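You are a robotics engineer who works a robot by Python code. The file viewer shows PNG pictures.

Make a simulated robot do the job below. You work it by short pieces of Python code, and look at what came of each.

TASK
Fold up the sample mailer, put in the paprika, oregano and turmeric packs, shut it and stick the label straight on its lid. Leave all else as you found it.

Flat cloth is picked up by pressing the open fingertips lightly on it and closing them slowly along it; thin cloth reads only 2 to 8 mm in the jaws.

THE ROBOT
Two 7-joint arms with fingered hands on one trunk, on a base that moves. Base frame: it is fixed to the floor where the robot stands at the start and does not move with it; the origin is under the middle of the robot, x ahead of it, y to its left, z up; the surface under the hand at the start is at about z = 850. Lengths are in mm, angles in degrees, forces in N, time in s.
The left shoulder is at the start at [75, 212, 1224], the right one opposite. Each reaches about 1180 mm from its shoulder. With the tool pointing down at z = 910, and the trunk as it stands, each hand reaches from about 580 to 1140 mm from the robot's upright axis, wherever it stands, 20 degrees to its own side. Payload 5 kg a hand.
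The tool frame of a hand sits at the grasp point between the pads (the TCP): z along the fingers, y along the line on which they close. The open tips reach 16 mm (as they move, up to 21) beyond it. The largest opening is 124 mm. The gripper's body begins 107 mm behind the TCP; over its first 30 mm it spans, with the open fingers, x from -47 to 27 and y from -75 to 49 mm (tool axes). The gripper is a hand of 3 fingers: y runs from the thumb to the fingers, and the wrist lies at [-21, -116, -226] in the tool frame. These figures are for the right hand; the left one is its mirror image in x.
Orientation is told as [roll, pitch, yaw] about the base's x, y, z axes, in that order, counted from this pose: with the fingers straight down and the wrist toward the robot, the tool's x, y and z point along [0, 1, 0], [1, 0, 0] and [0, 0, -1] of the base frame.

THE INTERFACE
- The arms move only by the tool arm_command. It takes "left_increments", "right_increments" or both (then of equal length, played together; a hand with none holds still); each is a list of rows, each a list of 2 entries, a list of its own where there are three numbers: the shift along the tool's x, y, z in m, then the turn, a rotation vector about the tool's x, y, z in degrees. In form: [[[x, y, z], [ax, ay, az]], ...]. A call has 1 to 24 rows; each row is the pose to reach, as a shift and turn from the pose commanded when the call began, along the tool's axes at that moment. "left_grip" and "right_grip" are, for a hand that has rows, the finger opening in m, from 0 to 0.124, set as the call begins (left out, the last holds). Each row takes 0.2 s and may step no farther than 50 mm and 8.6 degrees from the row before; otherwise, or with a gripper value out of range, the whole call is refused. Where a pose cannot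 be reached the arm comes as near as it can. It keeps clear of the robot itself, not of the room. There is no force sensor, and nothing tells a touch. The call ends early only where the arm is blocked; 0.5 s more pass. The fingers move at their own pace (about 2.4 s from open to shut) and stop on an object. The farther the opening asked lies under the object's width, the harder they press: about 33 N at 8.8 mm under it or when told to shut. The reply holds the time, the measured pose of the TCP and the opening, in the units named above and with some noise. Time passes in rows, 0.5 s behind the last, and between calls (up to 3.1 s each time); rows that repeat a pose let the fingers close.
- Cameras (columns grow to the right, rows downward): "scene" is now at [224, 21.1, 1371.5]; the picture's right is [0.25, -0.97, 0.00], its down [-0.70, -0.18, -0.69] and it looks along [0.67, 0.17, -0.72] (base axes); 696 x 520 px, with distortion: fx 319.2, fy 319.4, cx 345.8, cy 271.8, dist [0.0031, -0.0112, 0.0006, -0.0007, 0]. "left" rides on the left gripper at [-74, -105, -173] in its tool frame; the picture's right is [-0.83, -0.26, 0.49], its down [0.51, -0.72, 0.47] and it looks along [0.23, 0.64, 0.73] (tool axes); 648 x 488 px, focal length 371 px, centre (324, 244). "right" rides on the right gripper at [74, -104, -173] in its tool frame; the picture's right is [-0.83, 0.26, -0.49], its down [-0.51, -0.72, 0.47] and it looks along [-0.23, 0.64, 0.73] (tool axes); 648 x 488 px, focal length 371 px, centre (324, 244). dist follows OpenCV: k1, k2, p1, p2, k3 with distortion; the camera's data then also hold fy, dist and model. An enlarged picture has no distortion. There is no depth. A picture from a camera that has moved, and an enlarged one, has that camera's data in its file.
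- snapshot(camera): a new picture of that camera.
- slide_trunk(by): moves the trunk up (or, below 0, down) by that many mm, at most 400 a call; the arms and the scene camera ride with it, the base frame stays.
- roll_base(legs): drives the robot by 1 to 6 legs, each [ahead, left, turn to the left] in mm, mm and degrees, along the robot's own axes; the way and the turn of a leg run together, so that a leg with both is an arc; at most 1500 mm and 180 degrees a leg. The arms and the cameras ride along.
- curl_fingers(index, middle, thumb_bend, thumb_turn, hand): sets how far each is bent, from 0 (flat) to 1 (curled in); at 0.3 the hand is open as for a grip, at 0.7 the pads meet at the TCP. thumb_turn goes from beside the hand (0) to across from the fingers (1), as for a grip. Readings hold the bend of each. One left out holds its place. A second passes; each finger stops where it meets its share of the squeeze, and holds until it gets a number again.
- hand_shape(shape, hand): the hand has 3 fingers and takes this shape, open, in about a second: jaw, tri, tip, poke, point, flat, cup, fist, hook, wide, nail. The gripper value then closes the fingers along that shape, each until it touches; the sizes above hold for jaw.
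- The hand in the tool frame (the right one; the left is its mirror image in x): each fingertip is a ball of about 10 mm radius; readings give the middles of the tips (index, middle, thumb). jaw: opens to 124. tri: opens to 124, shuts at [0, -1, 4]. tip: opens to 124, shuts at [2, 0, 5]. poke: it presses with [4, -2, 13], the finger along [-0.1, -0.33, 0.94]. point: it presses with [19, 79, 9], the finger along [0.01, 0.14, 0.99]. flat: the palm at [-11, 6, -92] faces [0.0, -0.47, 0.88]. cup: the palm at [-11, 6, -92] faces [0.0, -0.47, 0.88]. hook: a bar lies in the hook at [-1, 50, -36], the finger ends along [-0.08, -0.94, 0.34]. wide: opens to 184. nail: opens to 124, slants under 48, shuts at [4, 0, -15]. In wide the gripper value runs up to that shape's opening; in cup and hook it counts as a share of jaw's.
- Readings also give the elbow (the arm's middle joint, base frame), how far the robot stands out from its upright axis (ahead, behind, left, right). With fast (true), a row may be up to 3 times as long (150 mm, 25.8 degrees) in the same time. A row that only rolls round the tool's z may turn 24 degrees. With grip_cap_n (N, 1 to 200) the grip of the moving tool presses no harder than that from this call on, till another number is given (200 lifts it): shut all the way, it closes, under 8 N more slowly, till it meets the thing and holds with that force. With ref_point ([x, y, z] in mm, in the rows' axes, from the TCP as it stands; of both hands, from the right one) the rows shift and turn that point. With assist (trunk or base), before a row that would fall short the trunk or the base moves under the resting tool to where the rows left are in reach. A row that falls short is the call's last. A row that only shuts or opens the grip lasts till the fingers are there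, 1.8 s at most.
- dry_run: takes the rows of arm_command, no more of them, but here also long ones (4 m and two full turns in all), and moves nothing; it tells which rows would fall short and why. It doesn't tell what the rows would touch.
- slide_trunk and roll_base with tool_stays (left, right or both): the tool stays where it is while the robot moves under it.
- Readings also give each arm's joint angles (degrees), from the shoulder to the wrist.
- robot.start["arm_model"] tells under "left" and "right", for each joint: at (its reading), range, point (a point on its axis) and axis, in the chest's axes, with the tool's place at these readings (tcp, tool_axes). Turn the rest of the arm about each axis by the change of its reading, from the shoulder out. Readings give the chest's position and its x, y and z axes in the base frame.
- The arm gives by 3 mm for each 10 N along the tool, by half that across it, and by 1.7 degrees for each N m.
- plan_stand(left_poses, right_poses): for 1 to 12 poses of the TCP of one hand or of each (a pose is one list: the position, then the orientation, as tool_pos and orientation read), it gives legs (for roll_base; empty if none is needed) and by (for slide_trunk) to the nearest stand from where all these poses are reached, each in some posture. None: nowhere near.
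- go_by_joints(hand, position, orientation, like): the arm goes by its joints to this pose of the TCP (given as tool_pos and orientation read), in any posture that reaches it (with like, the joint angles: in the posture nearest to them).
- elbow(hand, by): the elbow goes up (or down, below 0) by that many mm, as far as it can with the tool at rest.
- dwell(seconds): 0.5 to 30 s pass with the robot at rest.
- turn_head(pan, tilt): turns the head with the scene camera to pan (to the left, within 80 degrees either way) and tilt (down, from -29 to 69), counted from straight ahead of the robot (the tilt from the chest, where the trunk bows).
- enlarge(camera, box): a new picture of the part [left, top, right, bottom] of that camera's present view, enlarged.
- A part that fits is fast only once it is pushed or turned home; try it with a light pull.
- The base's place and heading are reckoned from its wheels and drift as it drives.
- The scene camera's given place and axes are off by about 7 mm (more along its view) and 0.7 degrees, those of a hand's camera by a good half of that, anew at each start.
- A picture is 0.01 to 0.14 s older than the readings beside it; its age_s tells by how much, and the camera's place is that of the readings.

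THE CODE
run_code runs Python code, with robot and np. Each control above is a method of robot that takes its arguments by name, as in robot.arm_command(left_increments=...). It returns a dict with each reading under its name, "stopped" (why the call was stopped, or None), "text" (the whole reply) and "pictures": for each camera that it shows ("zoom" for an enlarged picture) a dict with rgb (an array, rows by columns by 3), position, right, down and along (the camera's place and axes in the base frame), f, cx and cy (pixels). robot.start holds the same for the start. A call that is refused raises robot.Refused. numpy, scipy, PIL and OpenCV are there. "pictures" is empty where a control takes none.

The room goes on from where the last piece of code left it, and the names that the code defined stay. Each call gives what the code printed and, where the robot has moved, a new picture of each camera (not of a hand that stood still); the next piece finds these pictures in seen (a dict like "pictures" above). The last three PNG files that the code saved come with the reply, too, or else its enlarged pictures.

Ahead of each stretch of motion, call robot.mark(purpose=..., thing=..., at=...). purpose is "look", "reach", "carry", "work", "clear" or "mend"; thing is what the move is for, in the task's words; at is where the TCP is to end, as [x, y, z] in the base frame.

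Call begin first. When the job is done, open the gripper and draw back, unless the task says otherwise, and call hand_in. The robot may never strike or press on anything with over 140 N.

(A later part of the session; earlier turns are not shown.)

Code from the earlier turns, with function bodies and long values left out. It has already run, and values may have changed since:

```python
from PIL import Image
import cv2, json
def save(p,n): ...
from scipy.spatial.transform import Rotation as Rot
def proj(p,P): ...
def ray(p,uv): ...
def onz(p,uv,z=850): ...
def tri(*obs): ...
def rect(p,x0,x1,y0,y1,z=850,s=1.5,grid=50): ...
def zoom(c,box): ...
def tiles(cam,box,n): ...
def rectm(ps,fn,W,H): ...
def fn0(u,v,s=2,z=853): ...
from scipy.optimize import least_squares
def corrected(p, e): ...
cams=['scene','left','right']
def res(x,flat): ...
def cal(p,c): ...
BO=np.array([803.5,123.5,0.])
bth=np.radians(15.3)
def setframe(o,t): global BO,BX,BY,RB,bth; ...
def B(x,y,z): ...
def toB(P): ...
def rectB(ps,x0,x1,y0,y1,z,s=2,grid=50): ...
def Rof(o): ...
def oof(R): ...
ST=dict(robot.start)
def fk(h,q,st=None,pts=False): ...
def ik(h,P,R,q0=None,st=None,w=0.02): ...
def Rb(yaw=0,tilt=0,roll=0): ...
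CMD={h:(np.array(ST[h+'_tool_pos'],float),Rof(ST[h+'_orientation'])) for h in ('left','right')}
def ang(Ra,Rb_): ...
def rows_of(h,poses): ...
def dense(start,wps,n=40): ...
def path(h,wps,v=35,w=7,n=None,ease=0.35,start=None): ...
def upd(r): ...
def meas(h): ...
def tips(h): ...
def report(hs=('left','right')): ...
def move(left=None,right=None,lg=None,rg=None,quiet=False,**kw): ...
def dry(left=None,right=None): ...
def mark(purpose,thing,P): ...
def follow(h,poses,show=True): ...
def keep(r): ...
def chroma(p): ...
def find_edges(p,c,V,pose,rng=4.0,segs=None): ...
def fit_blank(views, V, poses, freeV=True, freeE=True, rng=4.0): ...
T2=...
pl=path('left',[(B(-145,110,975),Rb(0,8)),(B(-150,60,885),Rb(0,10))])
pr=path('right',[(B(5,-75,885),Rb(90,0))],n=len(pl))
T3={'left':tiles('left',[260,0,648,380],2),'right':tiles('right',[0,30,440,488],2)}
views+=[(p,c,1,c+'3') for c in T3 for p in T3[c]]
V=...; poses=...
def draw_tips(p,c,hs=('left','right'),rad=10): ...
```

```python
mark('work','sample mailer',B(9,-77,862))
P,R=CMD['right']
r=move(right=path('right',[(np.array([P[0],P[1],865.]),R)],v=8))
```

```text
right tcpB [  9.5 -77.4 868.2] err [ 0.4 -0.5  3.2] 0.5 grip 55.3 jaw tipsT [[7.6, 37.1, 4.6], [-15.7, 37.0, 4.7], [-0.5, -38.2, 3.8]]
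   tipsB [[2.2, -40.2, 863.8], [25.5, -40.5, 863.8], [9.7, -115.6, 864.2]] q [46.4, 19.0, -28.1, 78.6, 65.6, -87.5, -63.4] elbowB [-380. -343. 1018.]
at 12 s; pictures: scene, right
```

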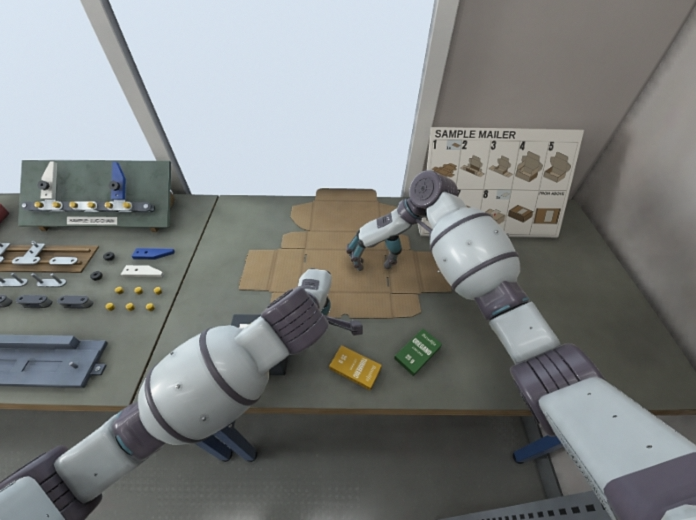

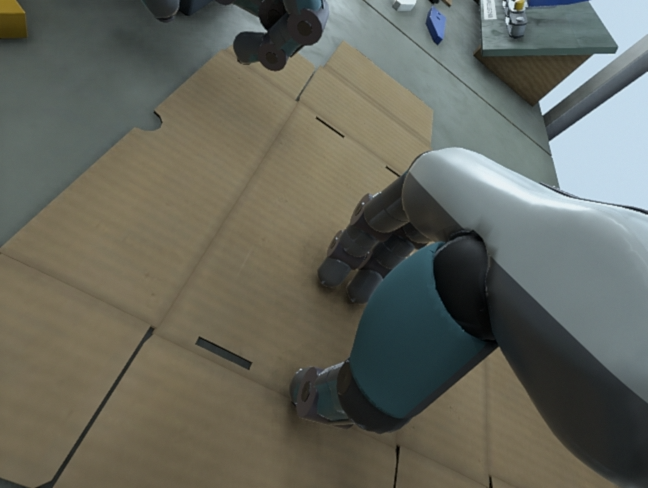

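```python
print({k:tuple(map(float,v)) for k,v in V.items()})
def tcp_for(h,i,Pt,R,tip=None):
    t=np.array(ST[h+'_fingertips'][i] if tip is None else tip); return np.asarray(Pt)-R@t
RL=Rb(0,10)
tgt=tcp_for('left',2,B(-168,56,861.0),RL)
mark('reach','sample mailer front wall',tgt)
r=move(left=path('left',[(tcp_for('left',2,B(-170,56,868),RL),RL),(tgt,RL)],v=9))
Image.fromarray(draw_tips(zoom('right',[100,10,260,130]),'right')).save('a.png')
Image.fromarray(draw_tips(zoom('left',[250,290,410,430]),'left')).save('b.png')
```

```text
{'f0': (-153.44, 14.0), 'f1': (-153.53, 118.0), 'e0': (-151.39, 120.88), 'e1': (-148.04, 165.33), 'e2': (-135.5, 190.13), 'e3': (-85.0, 190.16), 'i0': (-73.76, 207.97), 'i1': (-70.44, 280.04), 'i2': (71.55, 280.14), 'i3': (74.22, 207.99), 'b0': (85.0, 190.19), 'b1': (136.49, 190.16), 'b2': (149.2, 165.21), 'b3': (152.31, 120.96), 'l0': (225.0, 177.79), 'l1': (273.92, 177.79), 'l2': (297.53, 111.51), 't0': (309.01, 105.23), 't1': (350.0, 104.82), 's0': (25.5, 113.0), 's1': (57.0, 113.0), 's2': (57.0, 117.5), 's3': (25.5, 117.5), 'u0': (-57.0, 113.0), 'u1': (-25.5, 113.0), 'u2': (-25.5, 117.5), 'u3': (-57.0, 117.5)}
left tcpB [-135.5   61.   849.8] err [-1.4  1.6  0.2] 0.3 grip 40.1 nail tipsT [[-3.4, 29.7, -13.0], [13.5, -3.3, -56.8], [-3.4, -31.4, -17.1]]
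   tipsB [[-108.5, 57.5, 867.7], [-148.6, 74.2, 905.2], [-169.4, 57.5, 861.2]] q [26.0, 30.1, -48.2, 120.6, -5.9, -78.7, 55.4] elbowB [-540.  433.  962.]
at 14 s; pictures: scene, left, a.png, b.png
```

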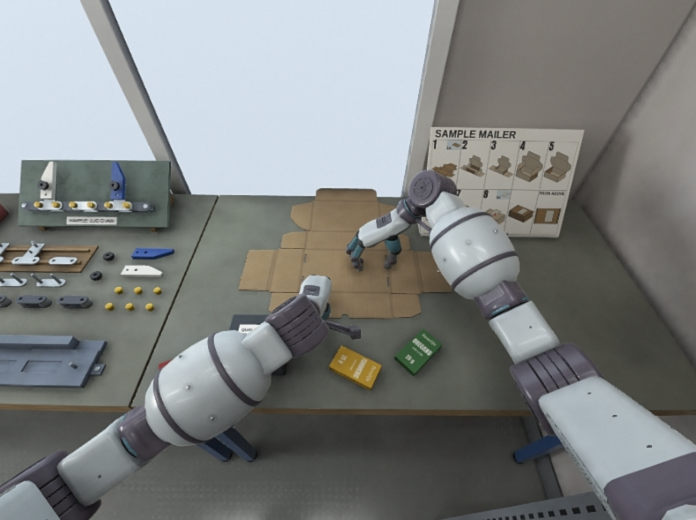

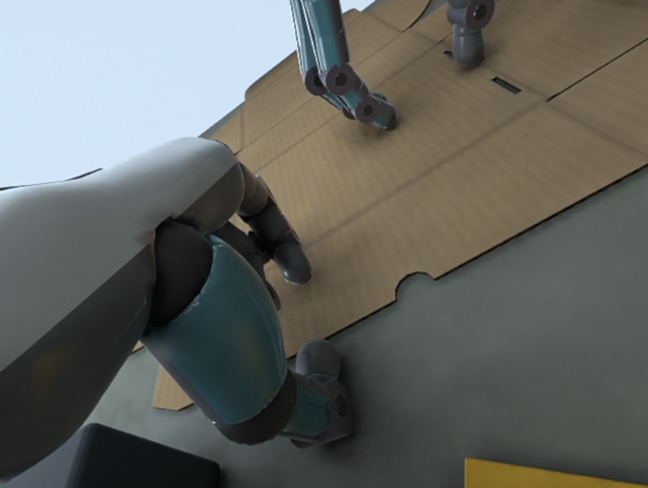

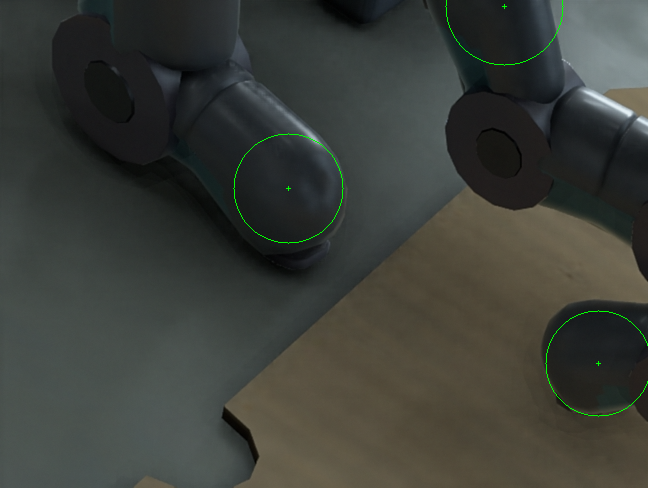

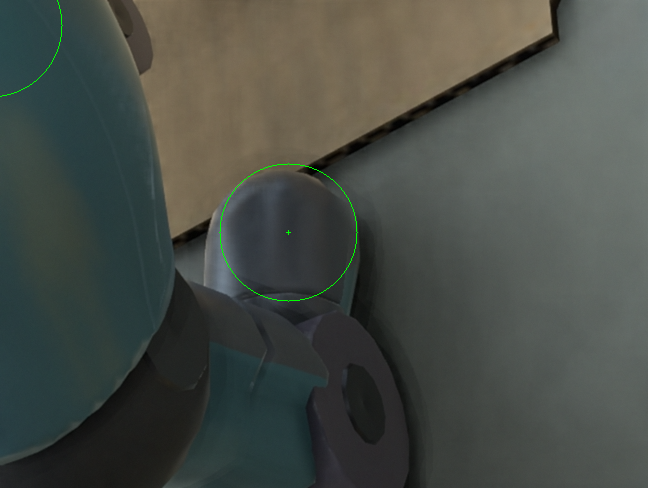

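```python
z=cal(zoom('right',[100,10,260,130]),'right')
for uv in ((322,258),(300,268)): print(toB(onz(z,uv,851)).round(1))
mark('work','sample mailer front wall',tcp_for('left',2,B(-156,56,859.5),RL))
r=move(left=path('left',[(tcp_for('left',2,B(-166,56,859.5),RL),RL),(tcp_for('left',2,B(-157,56,859.5),RL),RL)],v=4))
report(('right',))
Image.fromarray(draw_tips(zoom('right',[120,10,240,100]),'right')).save('a.png')
Image.fromarray(draw_tips(zoom('left',[250,290,410,430]),'left')).save('b.png')
```

```text
[-161.2   59.   851. ]
[-162.4   53.1  851. ]
left tcpB [-127.1   61.5  850.4] err [-4.   2.1  2.3] 0.4 grip 40.1 nail tipsT [[-3.4, 29.7, -13.0], [13.5, -3.3, -56.8], [-2.7, -31.6, -15.7]]
   tipsB [[-100.1, 58.0, 868.2], [-140.1, 74.8, 905.9], [-161.0, 58.8, 860.5]] q [26.8, 29.6, -47.9, 119.3, -5.0, -78.3, 54.8] elbowB [-532.  432.  960.]
right tcpB [  7.8 -76.  868.9] err [-1.3  0.9  3.9] 0.3 grip 55.5 jaw tipsT [[8.7, 37.2, 4.9], [-15.7, 37.0, 4.7], [0.7, -39.0, 3.8]]
   tipsB [[-0.9, -38.7, 864.1], [23.5, -38.9, 864.4], [7.1, -115.0, 865.0]] q [46.6, 19.0, -28.2, 78.4, 65.7, -87.8, -63.5] elbowB [-377. -345. 1014.]
at 15 s; pictures: scene, left, a.png, b.png
```

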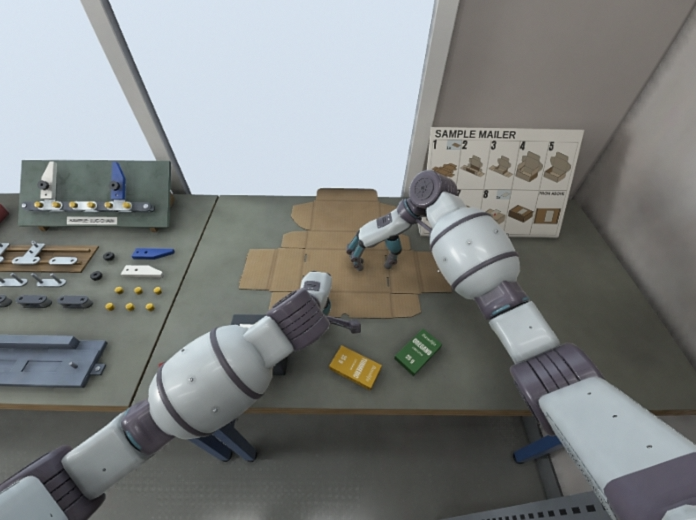

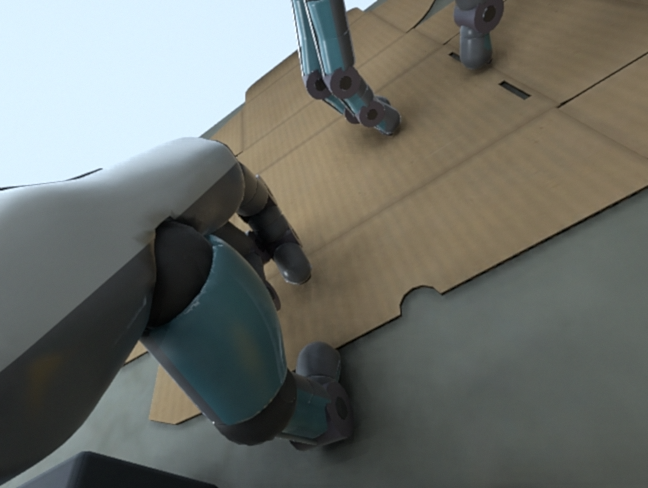

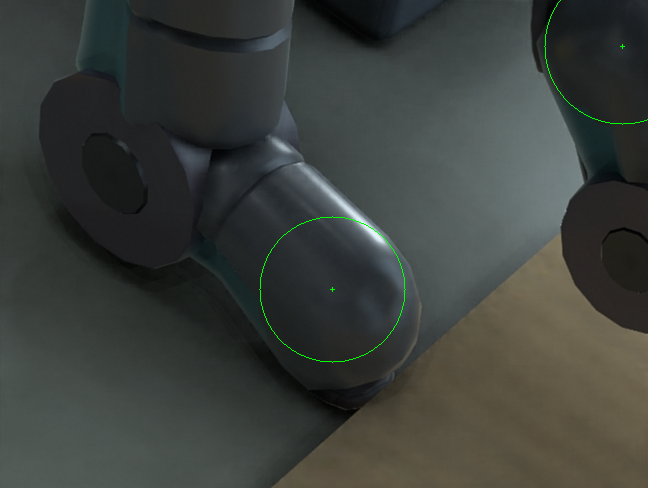

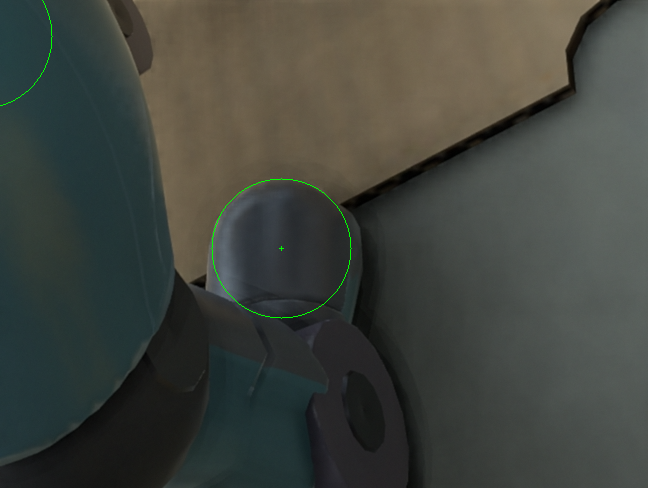

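```python
def arcpt(a,pre=4.5,r=76.5): 
    a=np.radians(a); return B(-77-r*np.cos(a)-8+pre*np.cos(a),56,860.3+r*np.sin(a)-pre*np.sin(a))
TT=[-3.4,-31.4,-17.1]
wps=[(tcp_for('left',2,arcpt(a,5.5),RL,TT),RL) for a in (0,3,6,10,15)]
mark('work','sample mailer front wall',wps[-1][0])
r=move(left=path('left',wps,v=4.5))
report(('right',))
Image.fromarray(draw_tips(zoom('right',[110,0,270,120]),'right')).save('a.png')
Image.fromarray(draw_tips(zoom('left',[250,290,410,430]),'left')).save('b.png')
```

```text
left tcpB [-124.    60.8  868.4] err [-4.3  1.4  1.1] 0.4 grip 40.0 nail tipsT [[-3.4, 29.7, -13.0], [13.5, -3.3, -56.8], [-2.3, -31.1, -16.6]]
   tipsB [[-97.0, 57.2, 886.3], [-137.1, 73.9, 923.9], [-157.5, 58.4, 879.4]] q [27.6, 29.5, -47.2, 120.7, -4.0, -80.1, 53.9] elbowB [-525.  429.  962.]
right tcpB [  8.9 -76.4 868.7] err [-0.2  0.4  3.7] 0.3 grip 55.3 jaw tipsT [[9.0, 37.8, 4.9], [-15.7, 37.0, 4.7], [0.6, -38.3, 4.5]]
   tipsB [[0.0, -38.6, 863.8], [24.7, -39.4, 864.1], [8.3, -114.7, 864.1]] q [46.7, 19.0, -28.2, 78.5, 65.5, -87.7, -63.4] elbowB [-377. -345. 1014.]
at 17 s; pictures: scene, left, a.png, b.png
```

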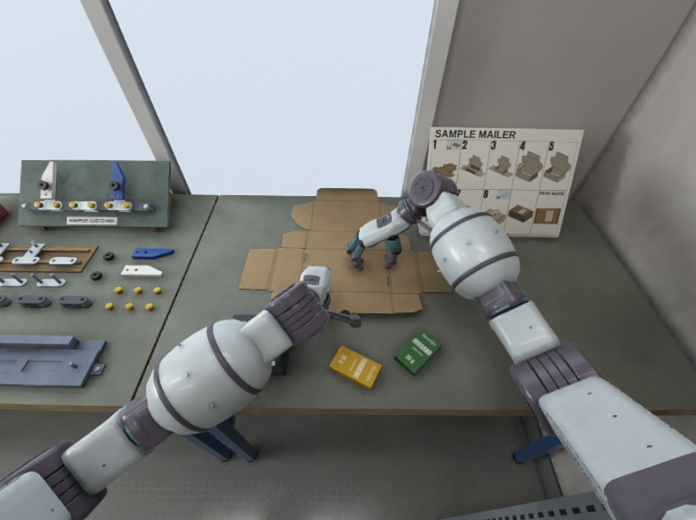

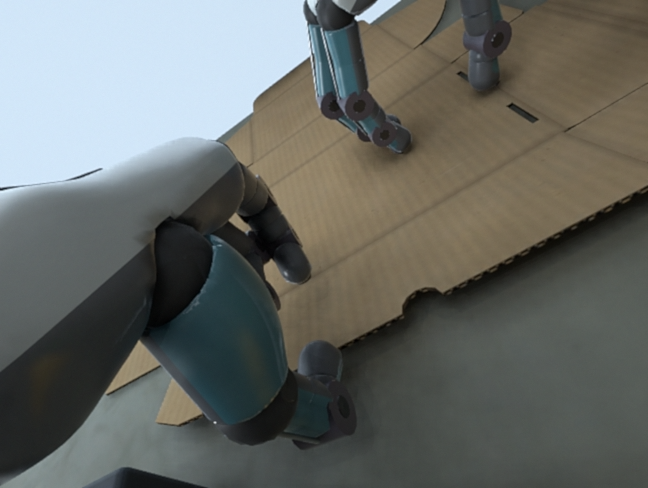

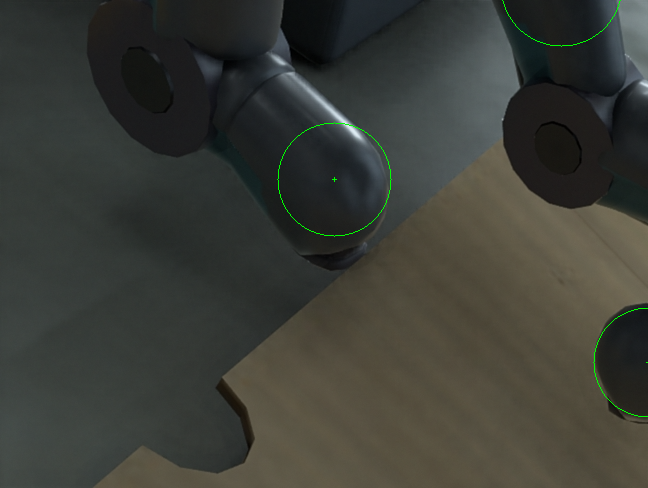

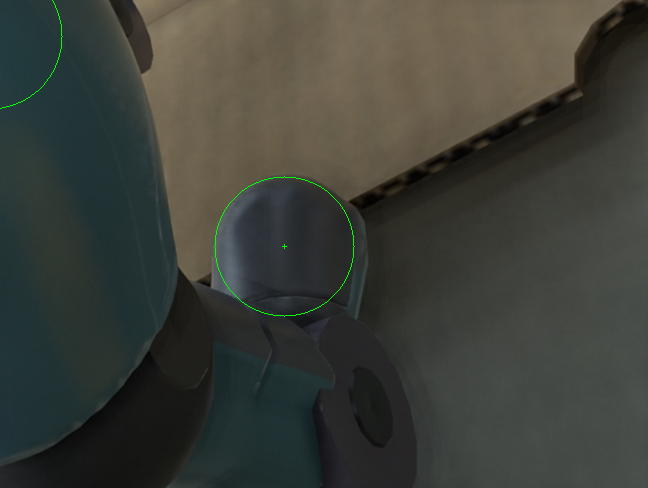

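```python
wps=[(tcp_for('left',2,arcpt(a,p),RL,TT),RL) for a,p in ((22,4.5),(30,4),(40,3.5),(50,3),(60,3),(70,3),(80,3),(90,3))]
mark('work','sample mailer front wall',wps[-1][0])
r=move(left=path('left',wps,v=12))
report(('right',))
Image.fromarray(draw_tips(zoom('left',[200,230,440,430]),'left')).save('b.png')
```

```text
left tcpB [-52.3  59.2 923.6] err [-1.2 -0.2  1.2] 0.4 grip 38.9 nail tipsT [[-3.4, 29.7, -13.0], [13.5, -3.3, -56.8], [-2.9, -30.1, -15.3]]
   tipsB [[-25.3, 55.7, 941.5], [-65.3, 72.3, 979.1], [-84.6, 56.3, 933.5]] q [36.2, 26.7, -44.5, 116.1, 2.8, -82.7, 49.7] elbowB [-465.  409.  985.]
right tcpB [  7.9 -76.7 869. ] err [-1.2  0.1  4. ] 0.1 grip 55.0 jaw tipsT [[7.9, 36.9, 5.3], [-15.7, 37.0, 4.7], [0.6, -38.3, 4.5]]
   tipsB [[0.1, -39.8, 863.7], [23.7, -39.7, 864.3], [7.2, -115.0, 864.5]] q [46.7, 19.0, -28.3, 78.6, 65.6, -87.9, -63.3] elbowB [-377. -345. 1014.]
at 19 s; pictures: scene, left, b.png
```

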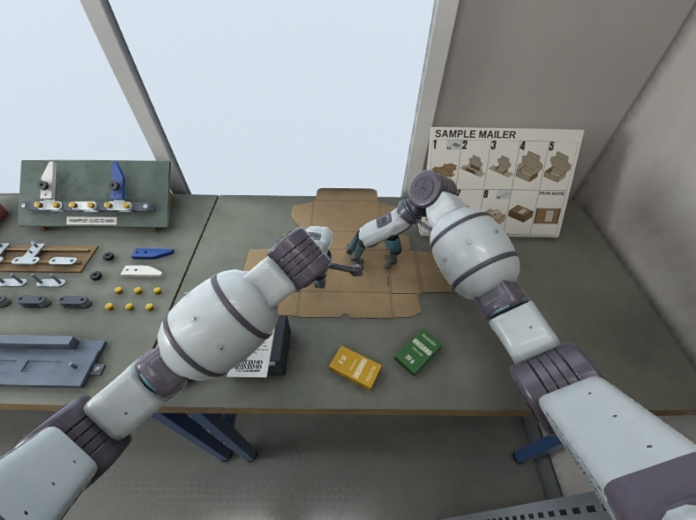

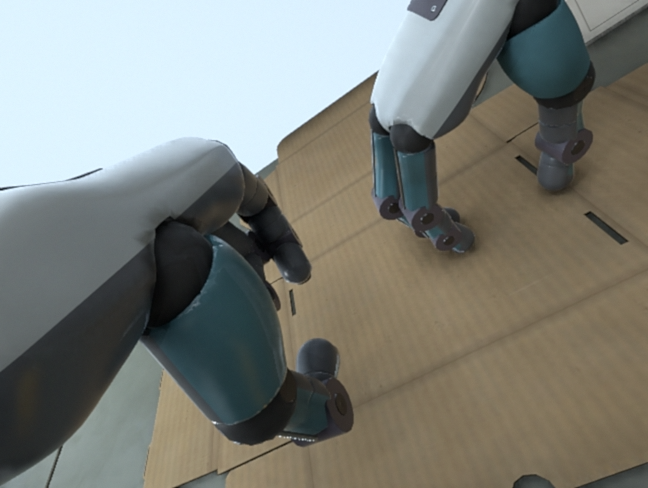

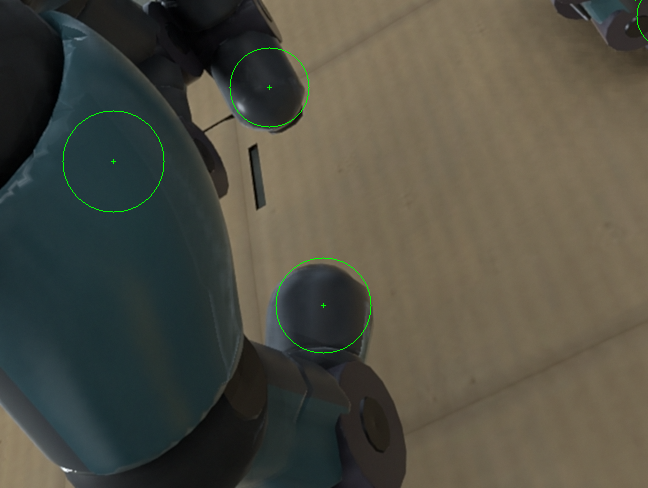

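```python
def hinge(p,ax,a):
    R=Rot.from_rotvec(np.array(ax,float)*np.radians(a)).as_matrix(); T=np.eye(4); T[:3,:3]=R; T[:3,3]=np.array(p,float)-R@np.array(p,float); return T
XF,XB,YS,YE,XL,XT,YL=-76.8,76.8,120.3,118.2,154.3,304.5,110.4
YO,YI=198.5,205.5
ANG=dict(f=0,b=0,l=0,t=0,feL=0,feR=0,beL=0,beR=0,lfL=0,lfR=0,oL=0,oR=0,sL=0,sR=0,iL=0,iR=0)
def panels(A):
    H=851.0; out={}
    def add(n,T,pts,sg=1): 
        p=np.array([[x,y*sg,852,1] for x,y in pts],float); out[n]=(p@T.T)[:,:3]
    I=np.eye(4); add('base',I,[(XF,-YS),(XF,YS),(XB,YS),(XB,-YS)])
    Tf=hinge([XF,0,H],[0,1,0],A['f']); add('f',Tf,[(XF,-YE),(-153.5,-YE),(-153.5,-10.5),(-146,-7),(-143,0),(-146,7),(-153.5,10.5),(-153.5,YE),(XF,YE)])
    Tb=hinge([XB,0,H],[0,-1,0],A['b']); add('b',Tb,[(XB,-YE),(XL,-YE),(XL,YE),(XB,YE)])
    Tl=Tb@hinge([XL,0,H],[0,-1,0],A['l']); add('l',Tl,[(XL,-YL),(XT,-YL),(XT,YL),(XL,YL)])
    Tt=Tl@hinge([XT,0,H],[0,-1,0],A['t']); add('t',Tt,[(XT,-105),(357,-105),(369,-101),(375,-88),(375,88),(369,101),(357,105),(XT,105)])
    for s,sg in (('L',1),('R',-1)):
        ax=[sg,0,0]
        add('fe'+s,Tf@hinge([0,sg*YE,H],ax,A['fe'+s]),[(-79.5,YE),(-151.5,YE),(-148,165.3),(-135.5,190.2),(-83.5,190.2),(-79.5,186)],sg)
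        add('be'+s,Tb@hinge([0,sg*YE,H],ax,A['be'+s]),[(79.8,YE),(152.4,YE),(149.2,165.2),(136.5,190.2),(84,190.2),(79.8,186)],sg)
        add('lf'+s,Tl@hinge([0,sg*YL,H],ax,A['lf'+s]),[(156.5,YL),(158,121),(164,133),(177,148),(198,163),(222,177.8),(274,177.8),(298,YL)],sg)
        To=hinge([0,sg*YS,H],ax,A['o'+s]); add('o'+s,To,[(-77.8,YS),(-77.8,YO),(78.2,YO),(78.2,YS)],sg)
        Ts=To@hinge([0,sg*YO,H],ax,A['s'+s]); add('s'+s,Ts,[(-74,YO),(-74,YI),(74.3,YI),(74.3,YO)],sg)
        Ti=Ts@hinge([0,sg*YI,H],ax,A['i'+s]); add('i'+s,Ti,[(-73.9,YI),(-70.5,280.1),(-55,280.1),(-54,283),(-28,283),(-27,280.1),(27,280.1),(28,283),(54,283),(55,280.1),(71.5,280.1),(74.3,YI)],sg)
    return out
def W(p): return BO+np.asarray(p)@RB.T
def overlay(p,c,A=None,only=None,col=(0,255,255),tipsd=True):
    q=cal(p,c); im=draw_tips(p,c) if tipsd else np.ascontiguousarray(p['rgb']).astype(np.uint8).copy()
    for n,pts in panels(A or ANG).items():
        if only and n not in only: continue
        w=W(pts)
        if ((w-q['position'])@q['along']).min()<15: continue
        uv=proj(q,w); cv2.polylines(im,[np.round(uv*8).astype(np.int32)],True,col,1,cv2.LINE_AA,3)
    return im
def show(im,n): Image.fromarray(im).save(n+'.png')
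zs=zoom('scene',[250,240,450,340]); show(overlay(zs,'scene'),'a')
zr=robot.snapshot(camera='right')['pictures']['right']; show(overlay(zr,'right'),'b')
zr=zoom('right',[0,20,330,380]); show(overlay(zr,'right'),'c')
```

```text
at 19 s; pictures: a.png, b.png, c.png
```

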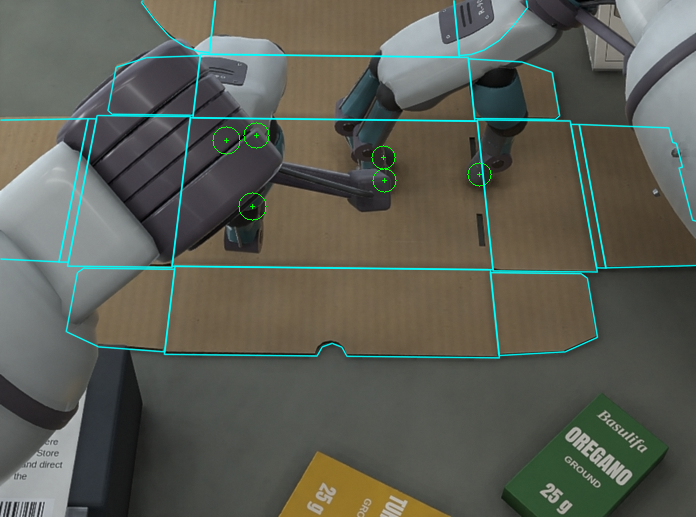

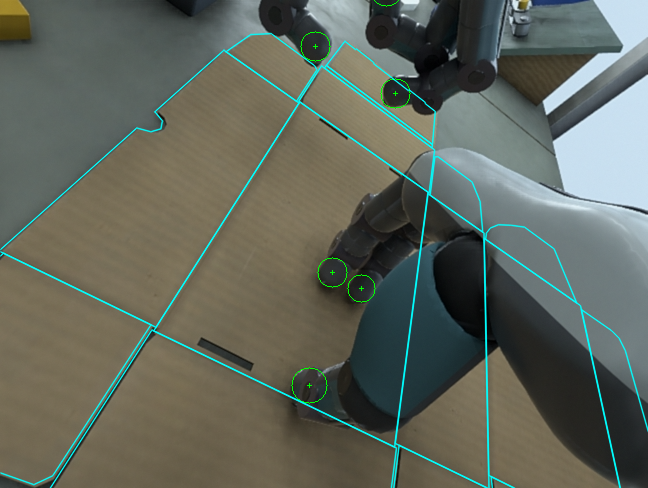

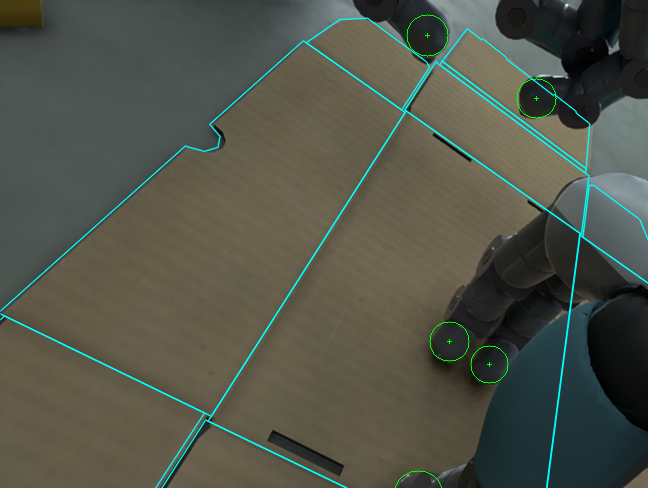

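```python
z=zoom('right',[245,0,353,81]); 
im=np.asarray(z['rgb'],float); im=(255*(im/255)**0.55).astype(np.uint8); z2=dict(z); z2['rgb']=im
show(draw_tips(z2,'right'),'a')
t=toB(tips('left')[2]); q=cal(z,'right')
fn=lambda u,v: BO+BX*(t[0]-45+u[...,None]/8)+BY*t[1]+np.array([0,0,1.])*(t[2]+35-v[...,None]/8)
q['rgb']=im
show(rectm([q],fn,560,480),'b')
print(toB(q['position']),t)
z=zoom('left',[420,140,610,270]); z['rgb']=(255*(np.asarray(z['rgb'],float)/255)**0.55).astype(np.uint8); show(draw_tips(z,'left'),'c')
```

```text
[ -70.86164389 -185.59087988 1050.75610845] [-84.56999951  56.26035681 933.47679529]
at 19 s; pictures: a.png, b.png, c.png
```

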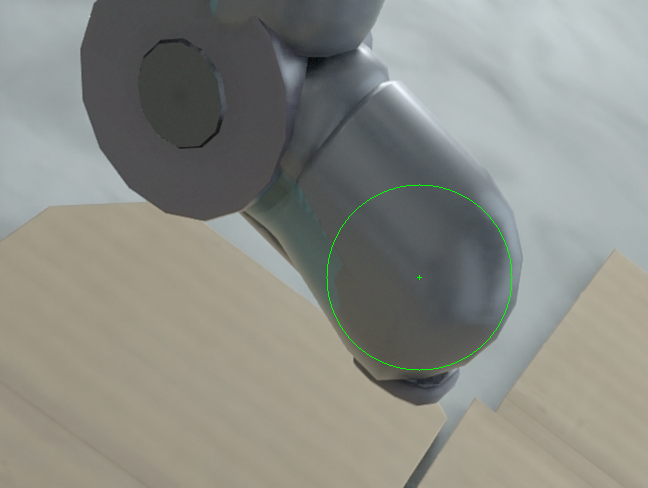

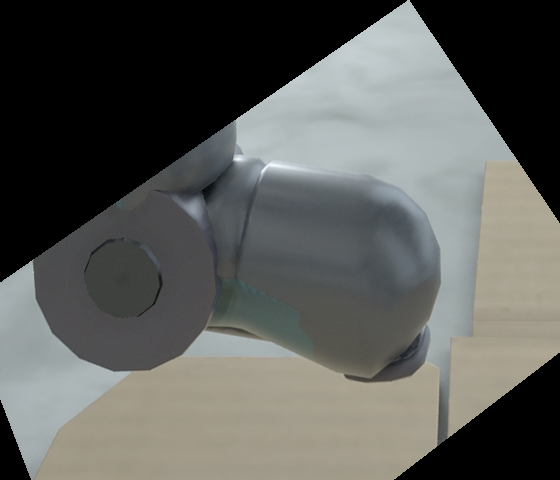

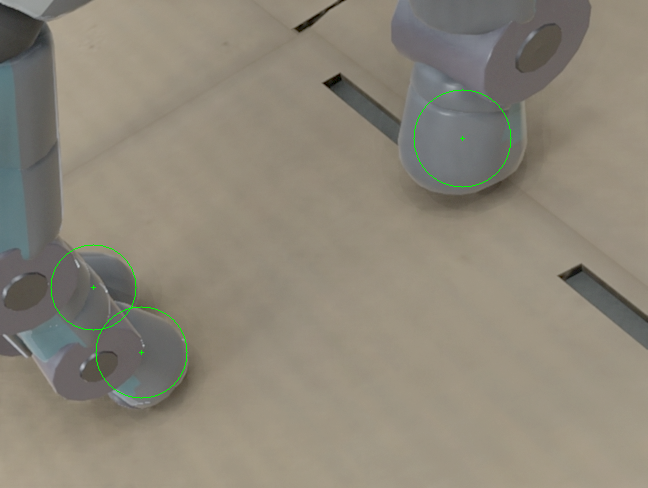

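```python
RL=Rb(0,5)
tgt=tcp_for('left',2,B(-170,56,872),RL,[-3.4,-39,-14])
mark('mend','sample mailer front wall',tgt)
P,R=CMD['right']
pl=path('left',[(tgt+[0,0,22]+BX*25,RL),(tgt,RL)],v=25)
r=move(left=pl,right=path('right',[(P-[0,0,2.5],R)],n=len(pl)),lg=54)
def gam(z,g=0.55):
    z=dict(z); z['rgb']=(255*(np.asarray(z['rgb'],float)/255)**g).astype(np.uint8); return z
def zoom_at(c,Pw,size=100):
    p=cal(robot.snapshot(camera=c)['pictures'][c],c); u,v=proj(p,Pw); Hh,Ww=p['rgb'].shape[:2]; w=size; h=size*Hh/Ww
    l=int(np.clip(u-w/2,0,Ww-w)); t=int(np.clip(v-h/2,0,Hh-h)); return zoom(c,[l,t,int(l+w),int(t+h)])
def side_view(c,h,i,n):
    t=toB(tips(h)[i]); z=gam(zoom_at(c,tips(h)[i],120)); q=cal(z,c)
    fn=lambda u,v: BO+BX*(t[0]-45+u[...,None]/8)+BY*t[1]+np.array([0,0,1.])*(t[2]+30-v[...,None]/8)
    show(rectm([q],fn,640,480),n)
side_view('right','left',2,'a')
```

```text
left tcpB [-130.3   60.9  861.3] err [-0.4  1.5 -0.2] 0.3 grip 53.7 nail tipsT [[-2.1, 36.8, -10.2], [13.5, -3.3, -56.8], [-2.1, -37.3, -11.2]]
   tipsB [[-94.6, 58.7, 874.9], [-138.9, 74.3, 917.6], [-168.5, 58.8, 869.0]] q [28.4, 28.8, -46.4, 119.9, 0.7, -83.0, 52.5] elbowB [-522.  427.  964.]
right tcpB [  9.7 -75.6 869.9] err [0.6 1.3 7.4] 0.1 grip 55.0 jaw tipsT [[9.0, 36.0, 5.1], [-15.7, 37.0, 4.7], [-0.2, -38.4, 4.8]]
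   tipsB [[0.8, -39.5, 864.8], [25.5, -38.6, 865.1], [9.7, -114.0, 865.2]] q [46.9, 18.9, -28.4, 78.2, 65.5, -87.9, -63.3] elbowB [-381. -347. 1018.]
at 22 s; pictures: scene, left, a.png
```

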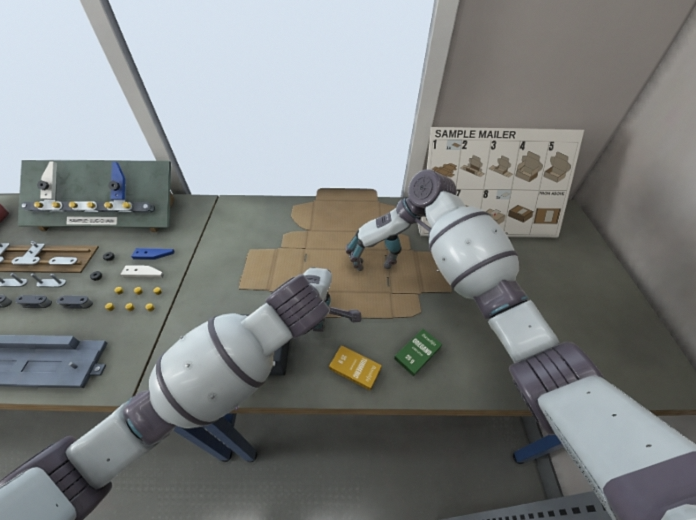

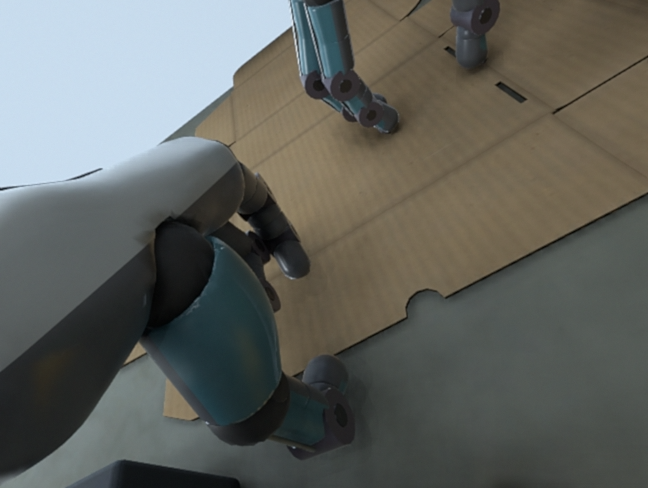

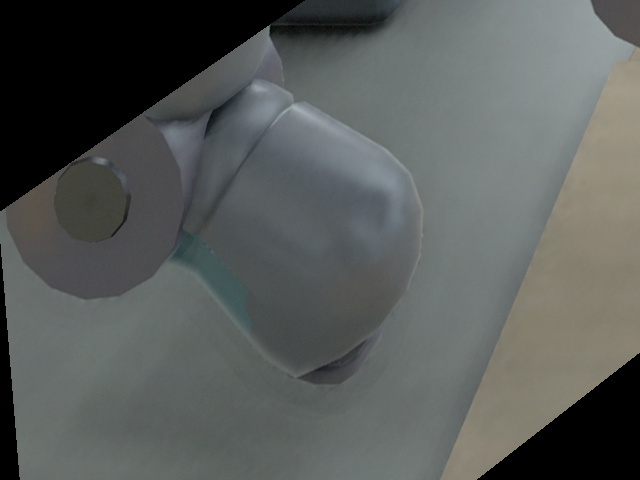

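```python
TT=[-2.1,-37.3,-11.2]
mark('work','sample mailer front wall',tcp_for('left',2,B(-152,57.5,861),RL,TT))
r=move(left=path('left',[(tcp_for('left',2,B(-164,57.5,861),RL,TT),RL),(tcp_for('left',2,B(-152,57.5,861),RL,TT),RL)],v=5))
report(('right',))
side_view('right','left',2,'a')
show(draw_tips(gam(zoom_at('left',tips('left')[2],160)),'left'),'b')
```

```text
left tcpB [-117.6   60.2  854. ] err [-3.7  0.6  0.9] 0.2 grip 53.7 nail tipsT [[-2.1, 36.8, -10.2], [13.5, -3.3, -56.8], [-2.3, -38.6, -10.6]]
   tipsB [[-81.8, 58.0, 867.4], [-125.9, 73.5, 910.3], [-156.9, 57.9, 861.1]] q [29.6, 28.5, -46.7, 117.6, 1.4, -81.7, 52.4] elbowB [-510.  425.  964.]
right tcpB [  9.6 -75.8 870.2] err [0.5 1.1 7.7] 0.2 grip 54.8 jaw tipsT [[8.3, 37.3, 5.4], [-15.7, 37.0, 4.7], [0.9, -37.4, 3.8]]
   tipsB [[1.5, -38.4, 864.9], [25.5, -38.8, 865.6], [8.5, -113.1, 866.3]] q [46.9, 18.9, -28.3, 78.3, 65.5, -87.8, -63.3] elbowB [-377. -346. 1019.]
at 23 s; pictures: scene, left, a.png, b.png
```

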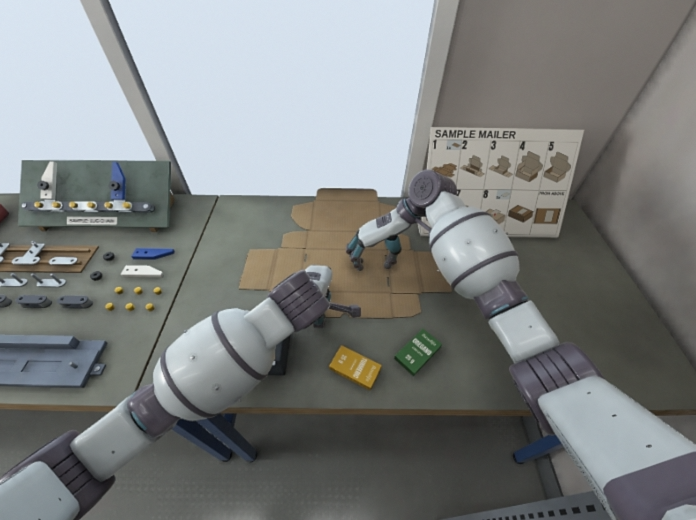

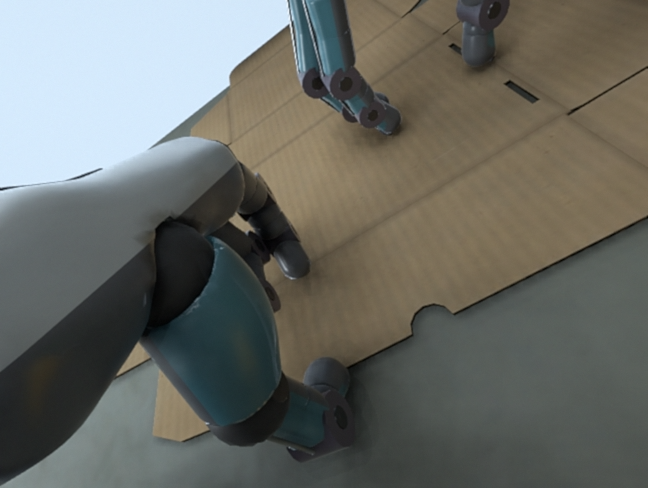

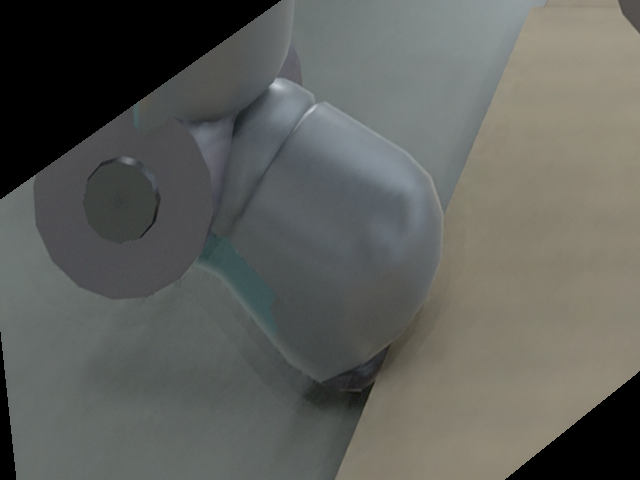

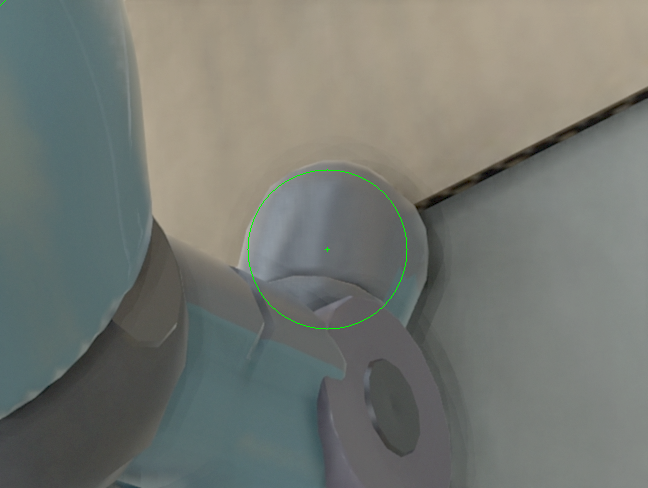

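```python
PC=np.array(TT)+RL.T@(RB@np.array([4.5,0,-10.]))
def fpose(a,r=70.8,tilt=5):
    R=Rb(0,tilt); a=np.radians(a); return (B(-75.8-r*np.cos(a),57.5,851+r*np.sin(a))-R@PC,R)
def radial():
    P,R=meas('left'); c=toB(P+R@(PC+np.array(ST['left_fingertips'][2])-TT))-[-75.8,0,851]; return round(np.hypot(c[0],c[2]),1),round(np.degrees(np.arctan2(c[2],-c[0])),1)
mark('work','sample mailer front wall',fpose(50,70.8,12)[0])
r=move(left=path('left',[fpose(a,70.8,t) for a,t in ((4,6),(10,8),(17,10),(25,12),(33,12),(41,12),(50,12))],v=7))
print(radial()); report(('right',))
side_view('right','left',2,'a')
```

```text
left tcpB [-93.2  58.6 914.4] err [-5. -1.  3.] 0.5 grip 52.6 nail tipsT [[-2.1, 36.8, -10.2], [13.5, -3.3, -56.8], [-1.1, -37.1, -12.8]]
   tipsB [[-59.2, 56.3, 931.8], [-107.8, 72.1, 969.4], [-132.1, 57.8, 919.4]] q [32.1, 28.5, -45.7, 121.0, -1.1, -82.3, 51.8] elbowB [-497.  424.  971.]
(np.float64(77.8), np.float64(49.4))
right tcpB [  9.9 -75.2 869.8] err [0.8 1.6 7.3] 0.3 grip 55.8 jaw tipsT [[8.8, 36.7, 4.8], [-15.7, 37.0, 4.7], [-1.5, -38.7, 3.5]]
   tipsB [[1.1, -38.5, 865.0], [25.6, -38.2, 865.2], [11.4, -113.9, 866.3]] q [46.9, 18.9, -28.4, 78.2, 65.5, -87.7, -63.6] elbowB [-377. -346. 1019.]
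at 26 s; pictures: scene, left, a.png
```

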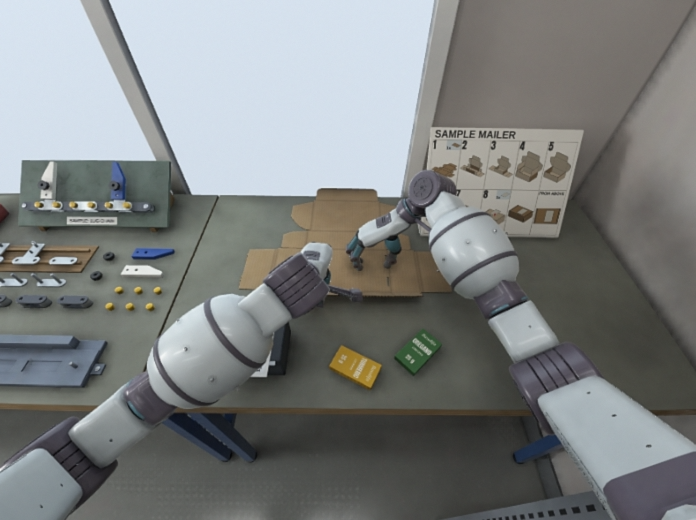

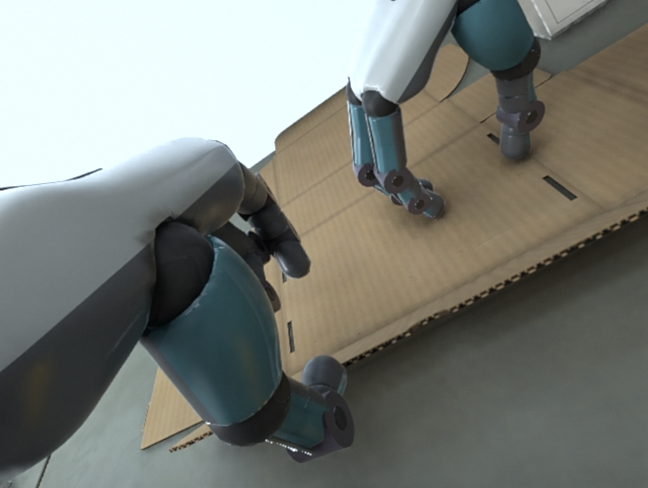

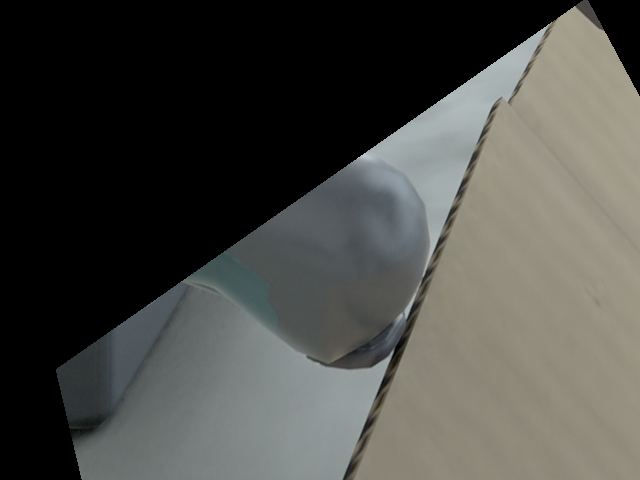

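```python
mark('work','sample mailer front wall',fpose(108,74,12)[0])
r=move(left=path('left',[fpose(a,rr,12) for a,rr in ((60,72),(70,73),(80,73.5),(90,74),(100,74),(108,74))],v=11))
print(radial()); report(('right',))
A=dict(ANG,f=107); show(overlay(gam(robot.snapshot(camera='right')['pictures']['right'],.8),'right',A,['f','feL','feR','base']),'a')
```

```text
left tcpB [-20.2  59.6 929.5] err [-0.4 -0.   1.9] 0.4 grip 53.2 nail tipsT [[-2.1, 36.8, -10.2], [13.5, -3.3, -56.8], [-1.8, -37.7, -10.4]]
   tipsB [[13.6, 57.3, 947.2], [-35.4, 73.1, 984.3], [-59.3, 58.0, 931.7]] q [38.1, 26.0, -44.2, 112.7, 2.6, -79.3, 49.0] elbowB [-452.  404.  987.]
(np.float64(74.7), np.float64(107.3))
right tcpB [ 10.5 -76.  869.4] err [1.4 0.8 6.9] 0.3 grip 55.4 jaw tipsT [[7.5, 38.5, 4.7], [-15.7, 37.0, 4.7], [0.9, -38.5, 4.0]]
   tipsB [[2.9, -37.5, 864.6], [26.1, -39.0, 864.6], [9.7, -114.5, 865.5]] q [47.0, 18.9, -28.4, 78.2, 65.6, -87.9, -63.6] elbowB [-377. -345. 1020.]
at 28 s; pictures: scene, left, a.png
```

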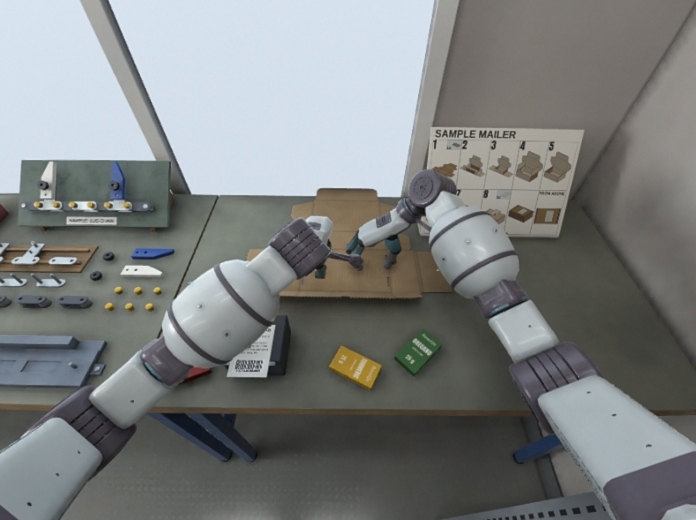

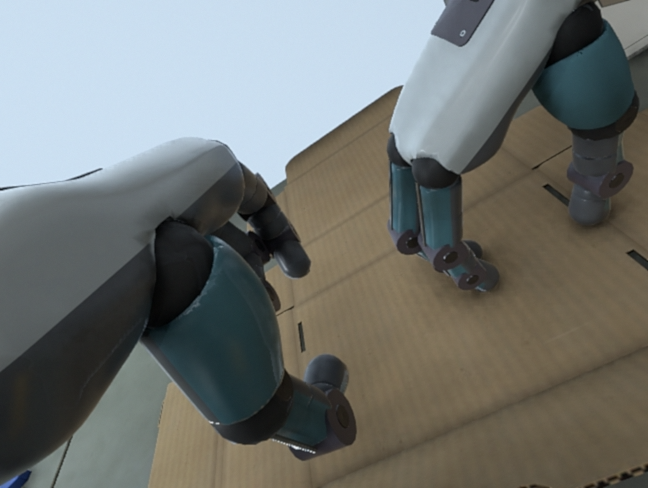

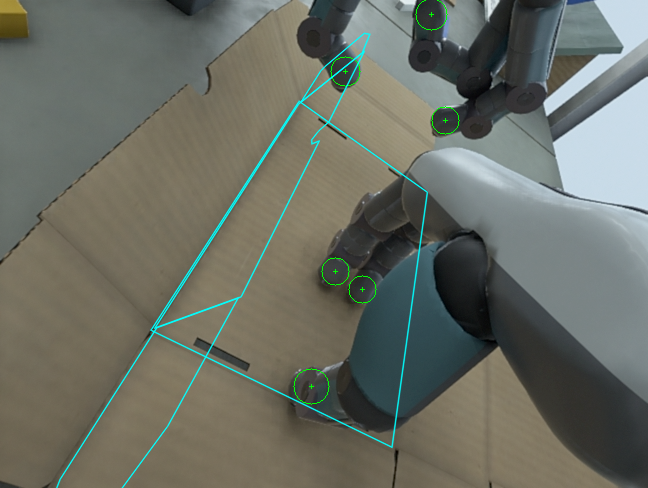

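```python
def solve_ang(keys,obs_,A=None,pose=False):
    # obs_: (picture, cam, panel, vertex index, uv)
    A=dict(A or ANG); o0,t0=BO.copy(),bth
    def f(x):
        A.update({k:v for k,v in zip(keys,x)}); pn=panels(A); r=[]
        d=x[len(keys):] if pose else np.zeros(3)
        Rz=Rot.from_euler('z',d[2],degrees=True).as_matrix()
        for p,c,n,i,uv in obs_: r.append(proj(cal(p,c),W(Rz@pn[n][i]+[d[0],d[1],0]))-uv)
        return np.concatenate(r)
    s=least_squares(f,[A[k] for k in keys]+([0,0,0] if pose else []),x_scale=1.0,diff_step=None)
    print(dict(zip(keys+(['dx','dy','dyaw'] if pose else []),s.x.round(1).tolist())),'res',s.fun.round(1).tolist()); return s.x
def snap(c): return robot.snapshot(camera=c)['pictures'][c]
pr_=snap('right')
x=solve_ang(['f'],[(pr_,'right','f',1,(37,215)),(pr_,'right','f',2,(193,92)),(pr_,'right','f',7,(271,10))],dict(ANG,f=50))
ANG['f']=x[0]
show(overlay(gam(pr_,.8),'right'),'a')
```

```text
{'f': 45.7} res [2.9, -1.1, -5.3, -9.9, 0.1, -2.3]
at 28 s; pictures: a.png
```

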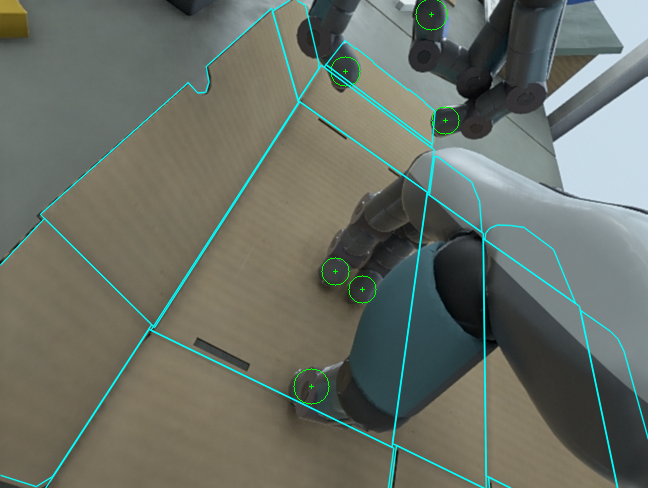

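```python
THL=[-0.2,-72.3,2.0]
def fpush(a,tilt,r=60,y=57):
    R=Rb(0,tilt); a=np.radians(a); c=np.array([-76.3-r*np.cos(a)-12*np.sin(a),y,851+r*np.sin(a)-12*np.cos(a)]); return (W(c)-R@np.array(THL),R)
mark('work','sample mailer front wall',fpush(122,10)[0])
r=upd(robot.hand_shape(shape='jaw',hand='left'))
def thp(x,z,tilt): R=Rb(0,tilt); return (B(x,57,z)-R@np.array(THL),R)
wps=[thp(-115,930,20),thp(-150,922,27),thp(-156,900,30),fpush(38,30,72),fpush(50,30,64),fpush(65,27),fpush(80,22),fpush(95,17),fpush(110,12),fpush(122,10)]
p=path('left',wps,v=18); follow('left',p[:12]); follow('left',p)
r=move(left=p,lg=124)
pr1=snap('right'); show(overlay(gam(pr1,.8),'right',dict(ANG,f=122),['f','feL','feR','base']),'a')
r=move(left=path('left',[fpush(110,12),fpush(95,15),fpush(80,17),fpush(68,18)],v=16))
pr2=snap('right'); show(overlay(gam(pr2,.8),'right',dict(ANG,f=90),['f','feL','feR','base']),'b')
```

```text
left worst 0.0 q [ 37.  27. -46. 114.  -4. -76.  52.] elbow [-462.  410.  985.] wrist [-198.   79. 1114.]
left worst 0.0 q [ 42.  24. -44. 106.   6. -78.  48.] elbow [-425.  390.  999.] wrist [-137.   79. 1125.]
left tcpB [ 13.9  59.  924.1] err [-2.3  1.8  1.3] 0.2 grip 114.7 jaw tipsT [[-7.8, 70.7, 3.9], [16.1, 71.6, 4.9], [0.3, -71.9, 2.5]]
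   tipsB [[84.2, 51.3, 932.6], [85.3, 75.2, 931.7], [-56.5, 59.2, 909.2]] q [41.8, 24.6, -44.6, 106.7, 5.8, -78.4, 48.3] elbowB [-425.  393.  999.]
left tcpB [-43.3  58.4 927.9] err [-1.5  1.2  1.5] 0.3 grip 116.9 jaw tipsT [[-7.8, 70.7, 3.9], [16.1, 71.6, 4.9], [0.3, -71.9, 2.5]]
   tipsB [[25.2, 50.9, 946.3], [26.2, 74.8, 945.6], [-110.8, 58.5, 903.1]] q [34.7, 28.1, -46.6, 117.0, -5.4, -76.6, 53.7] elbowB [-474.  422.  981.]
at 37 s; pictures: scene, left, a.png, b.png
```

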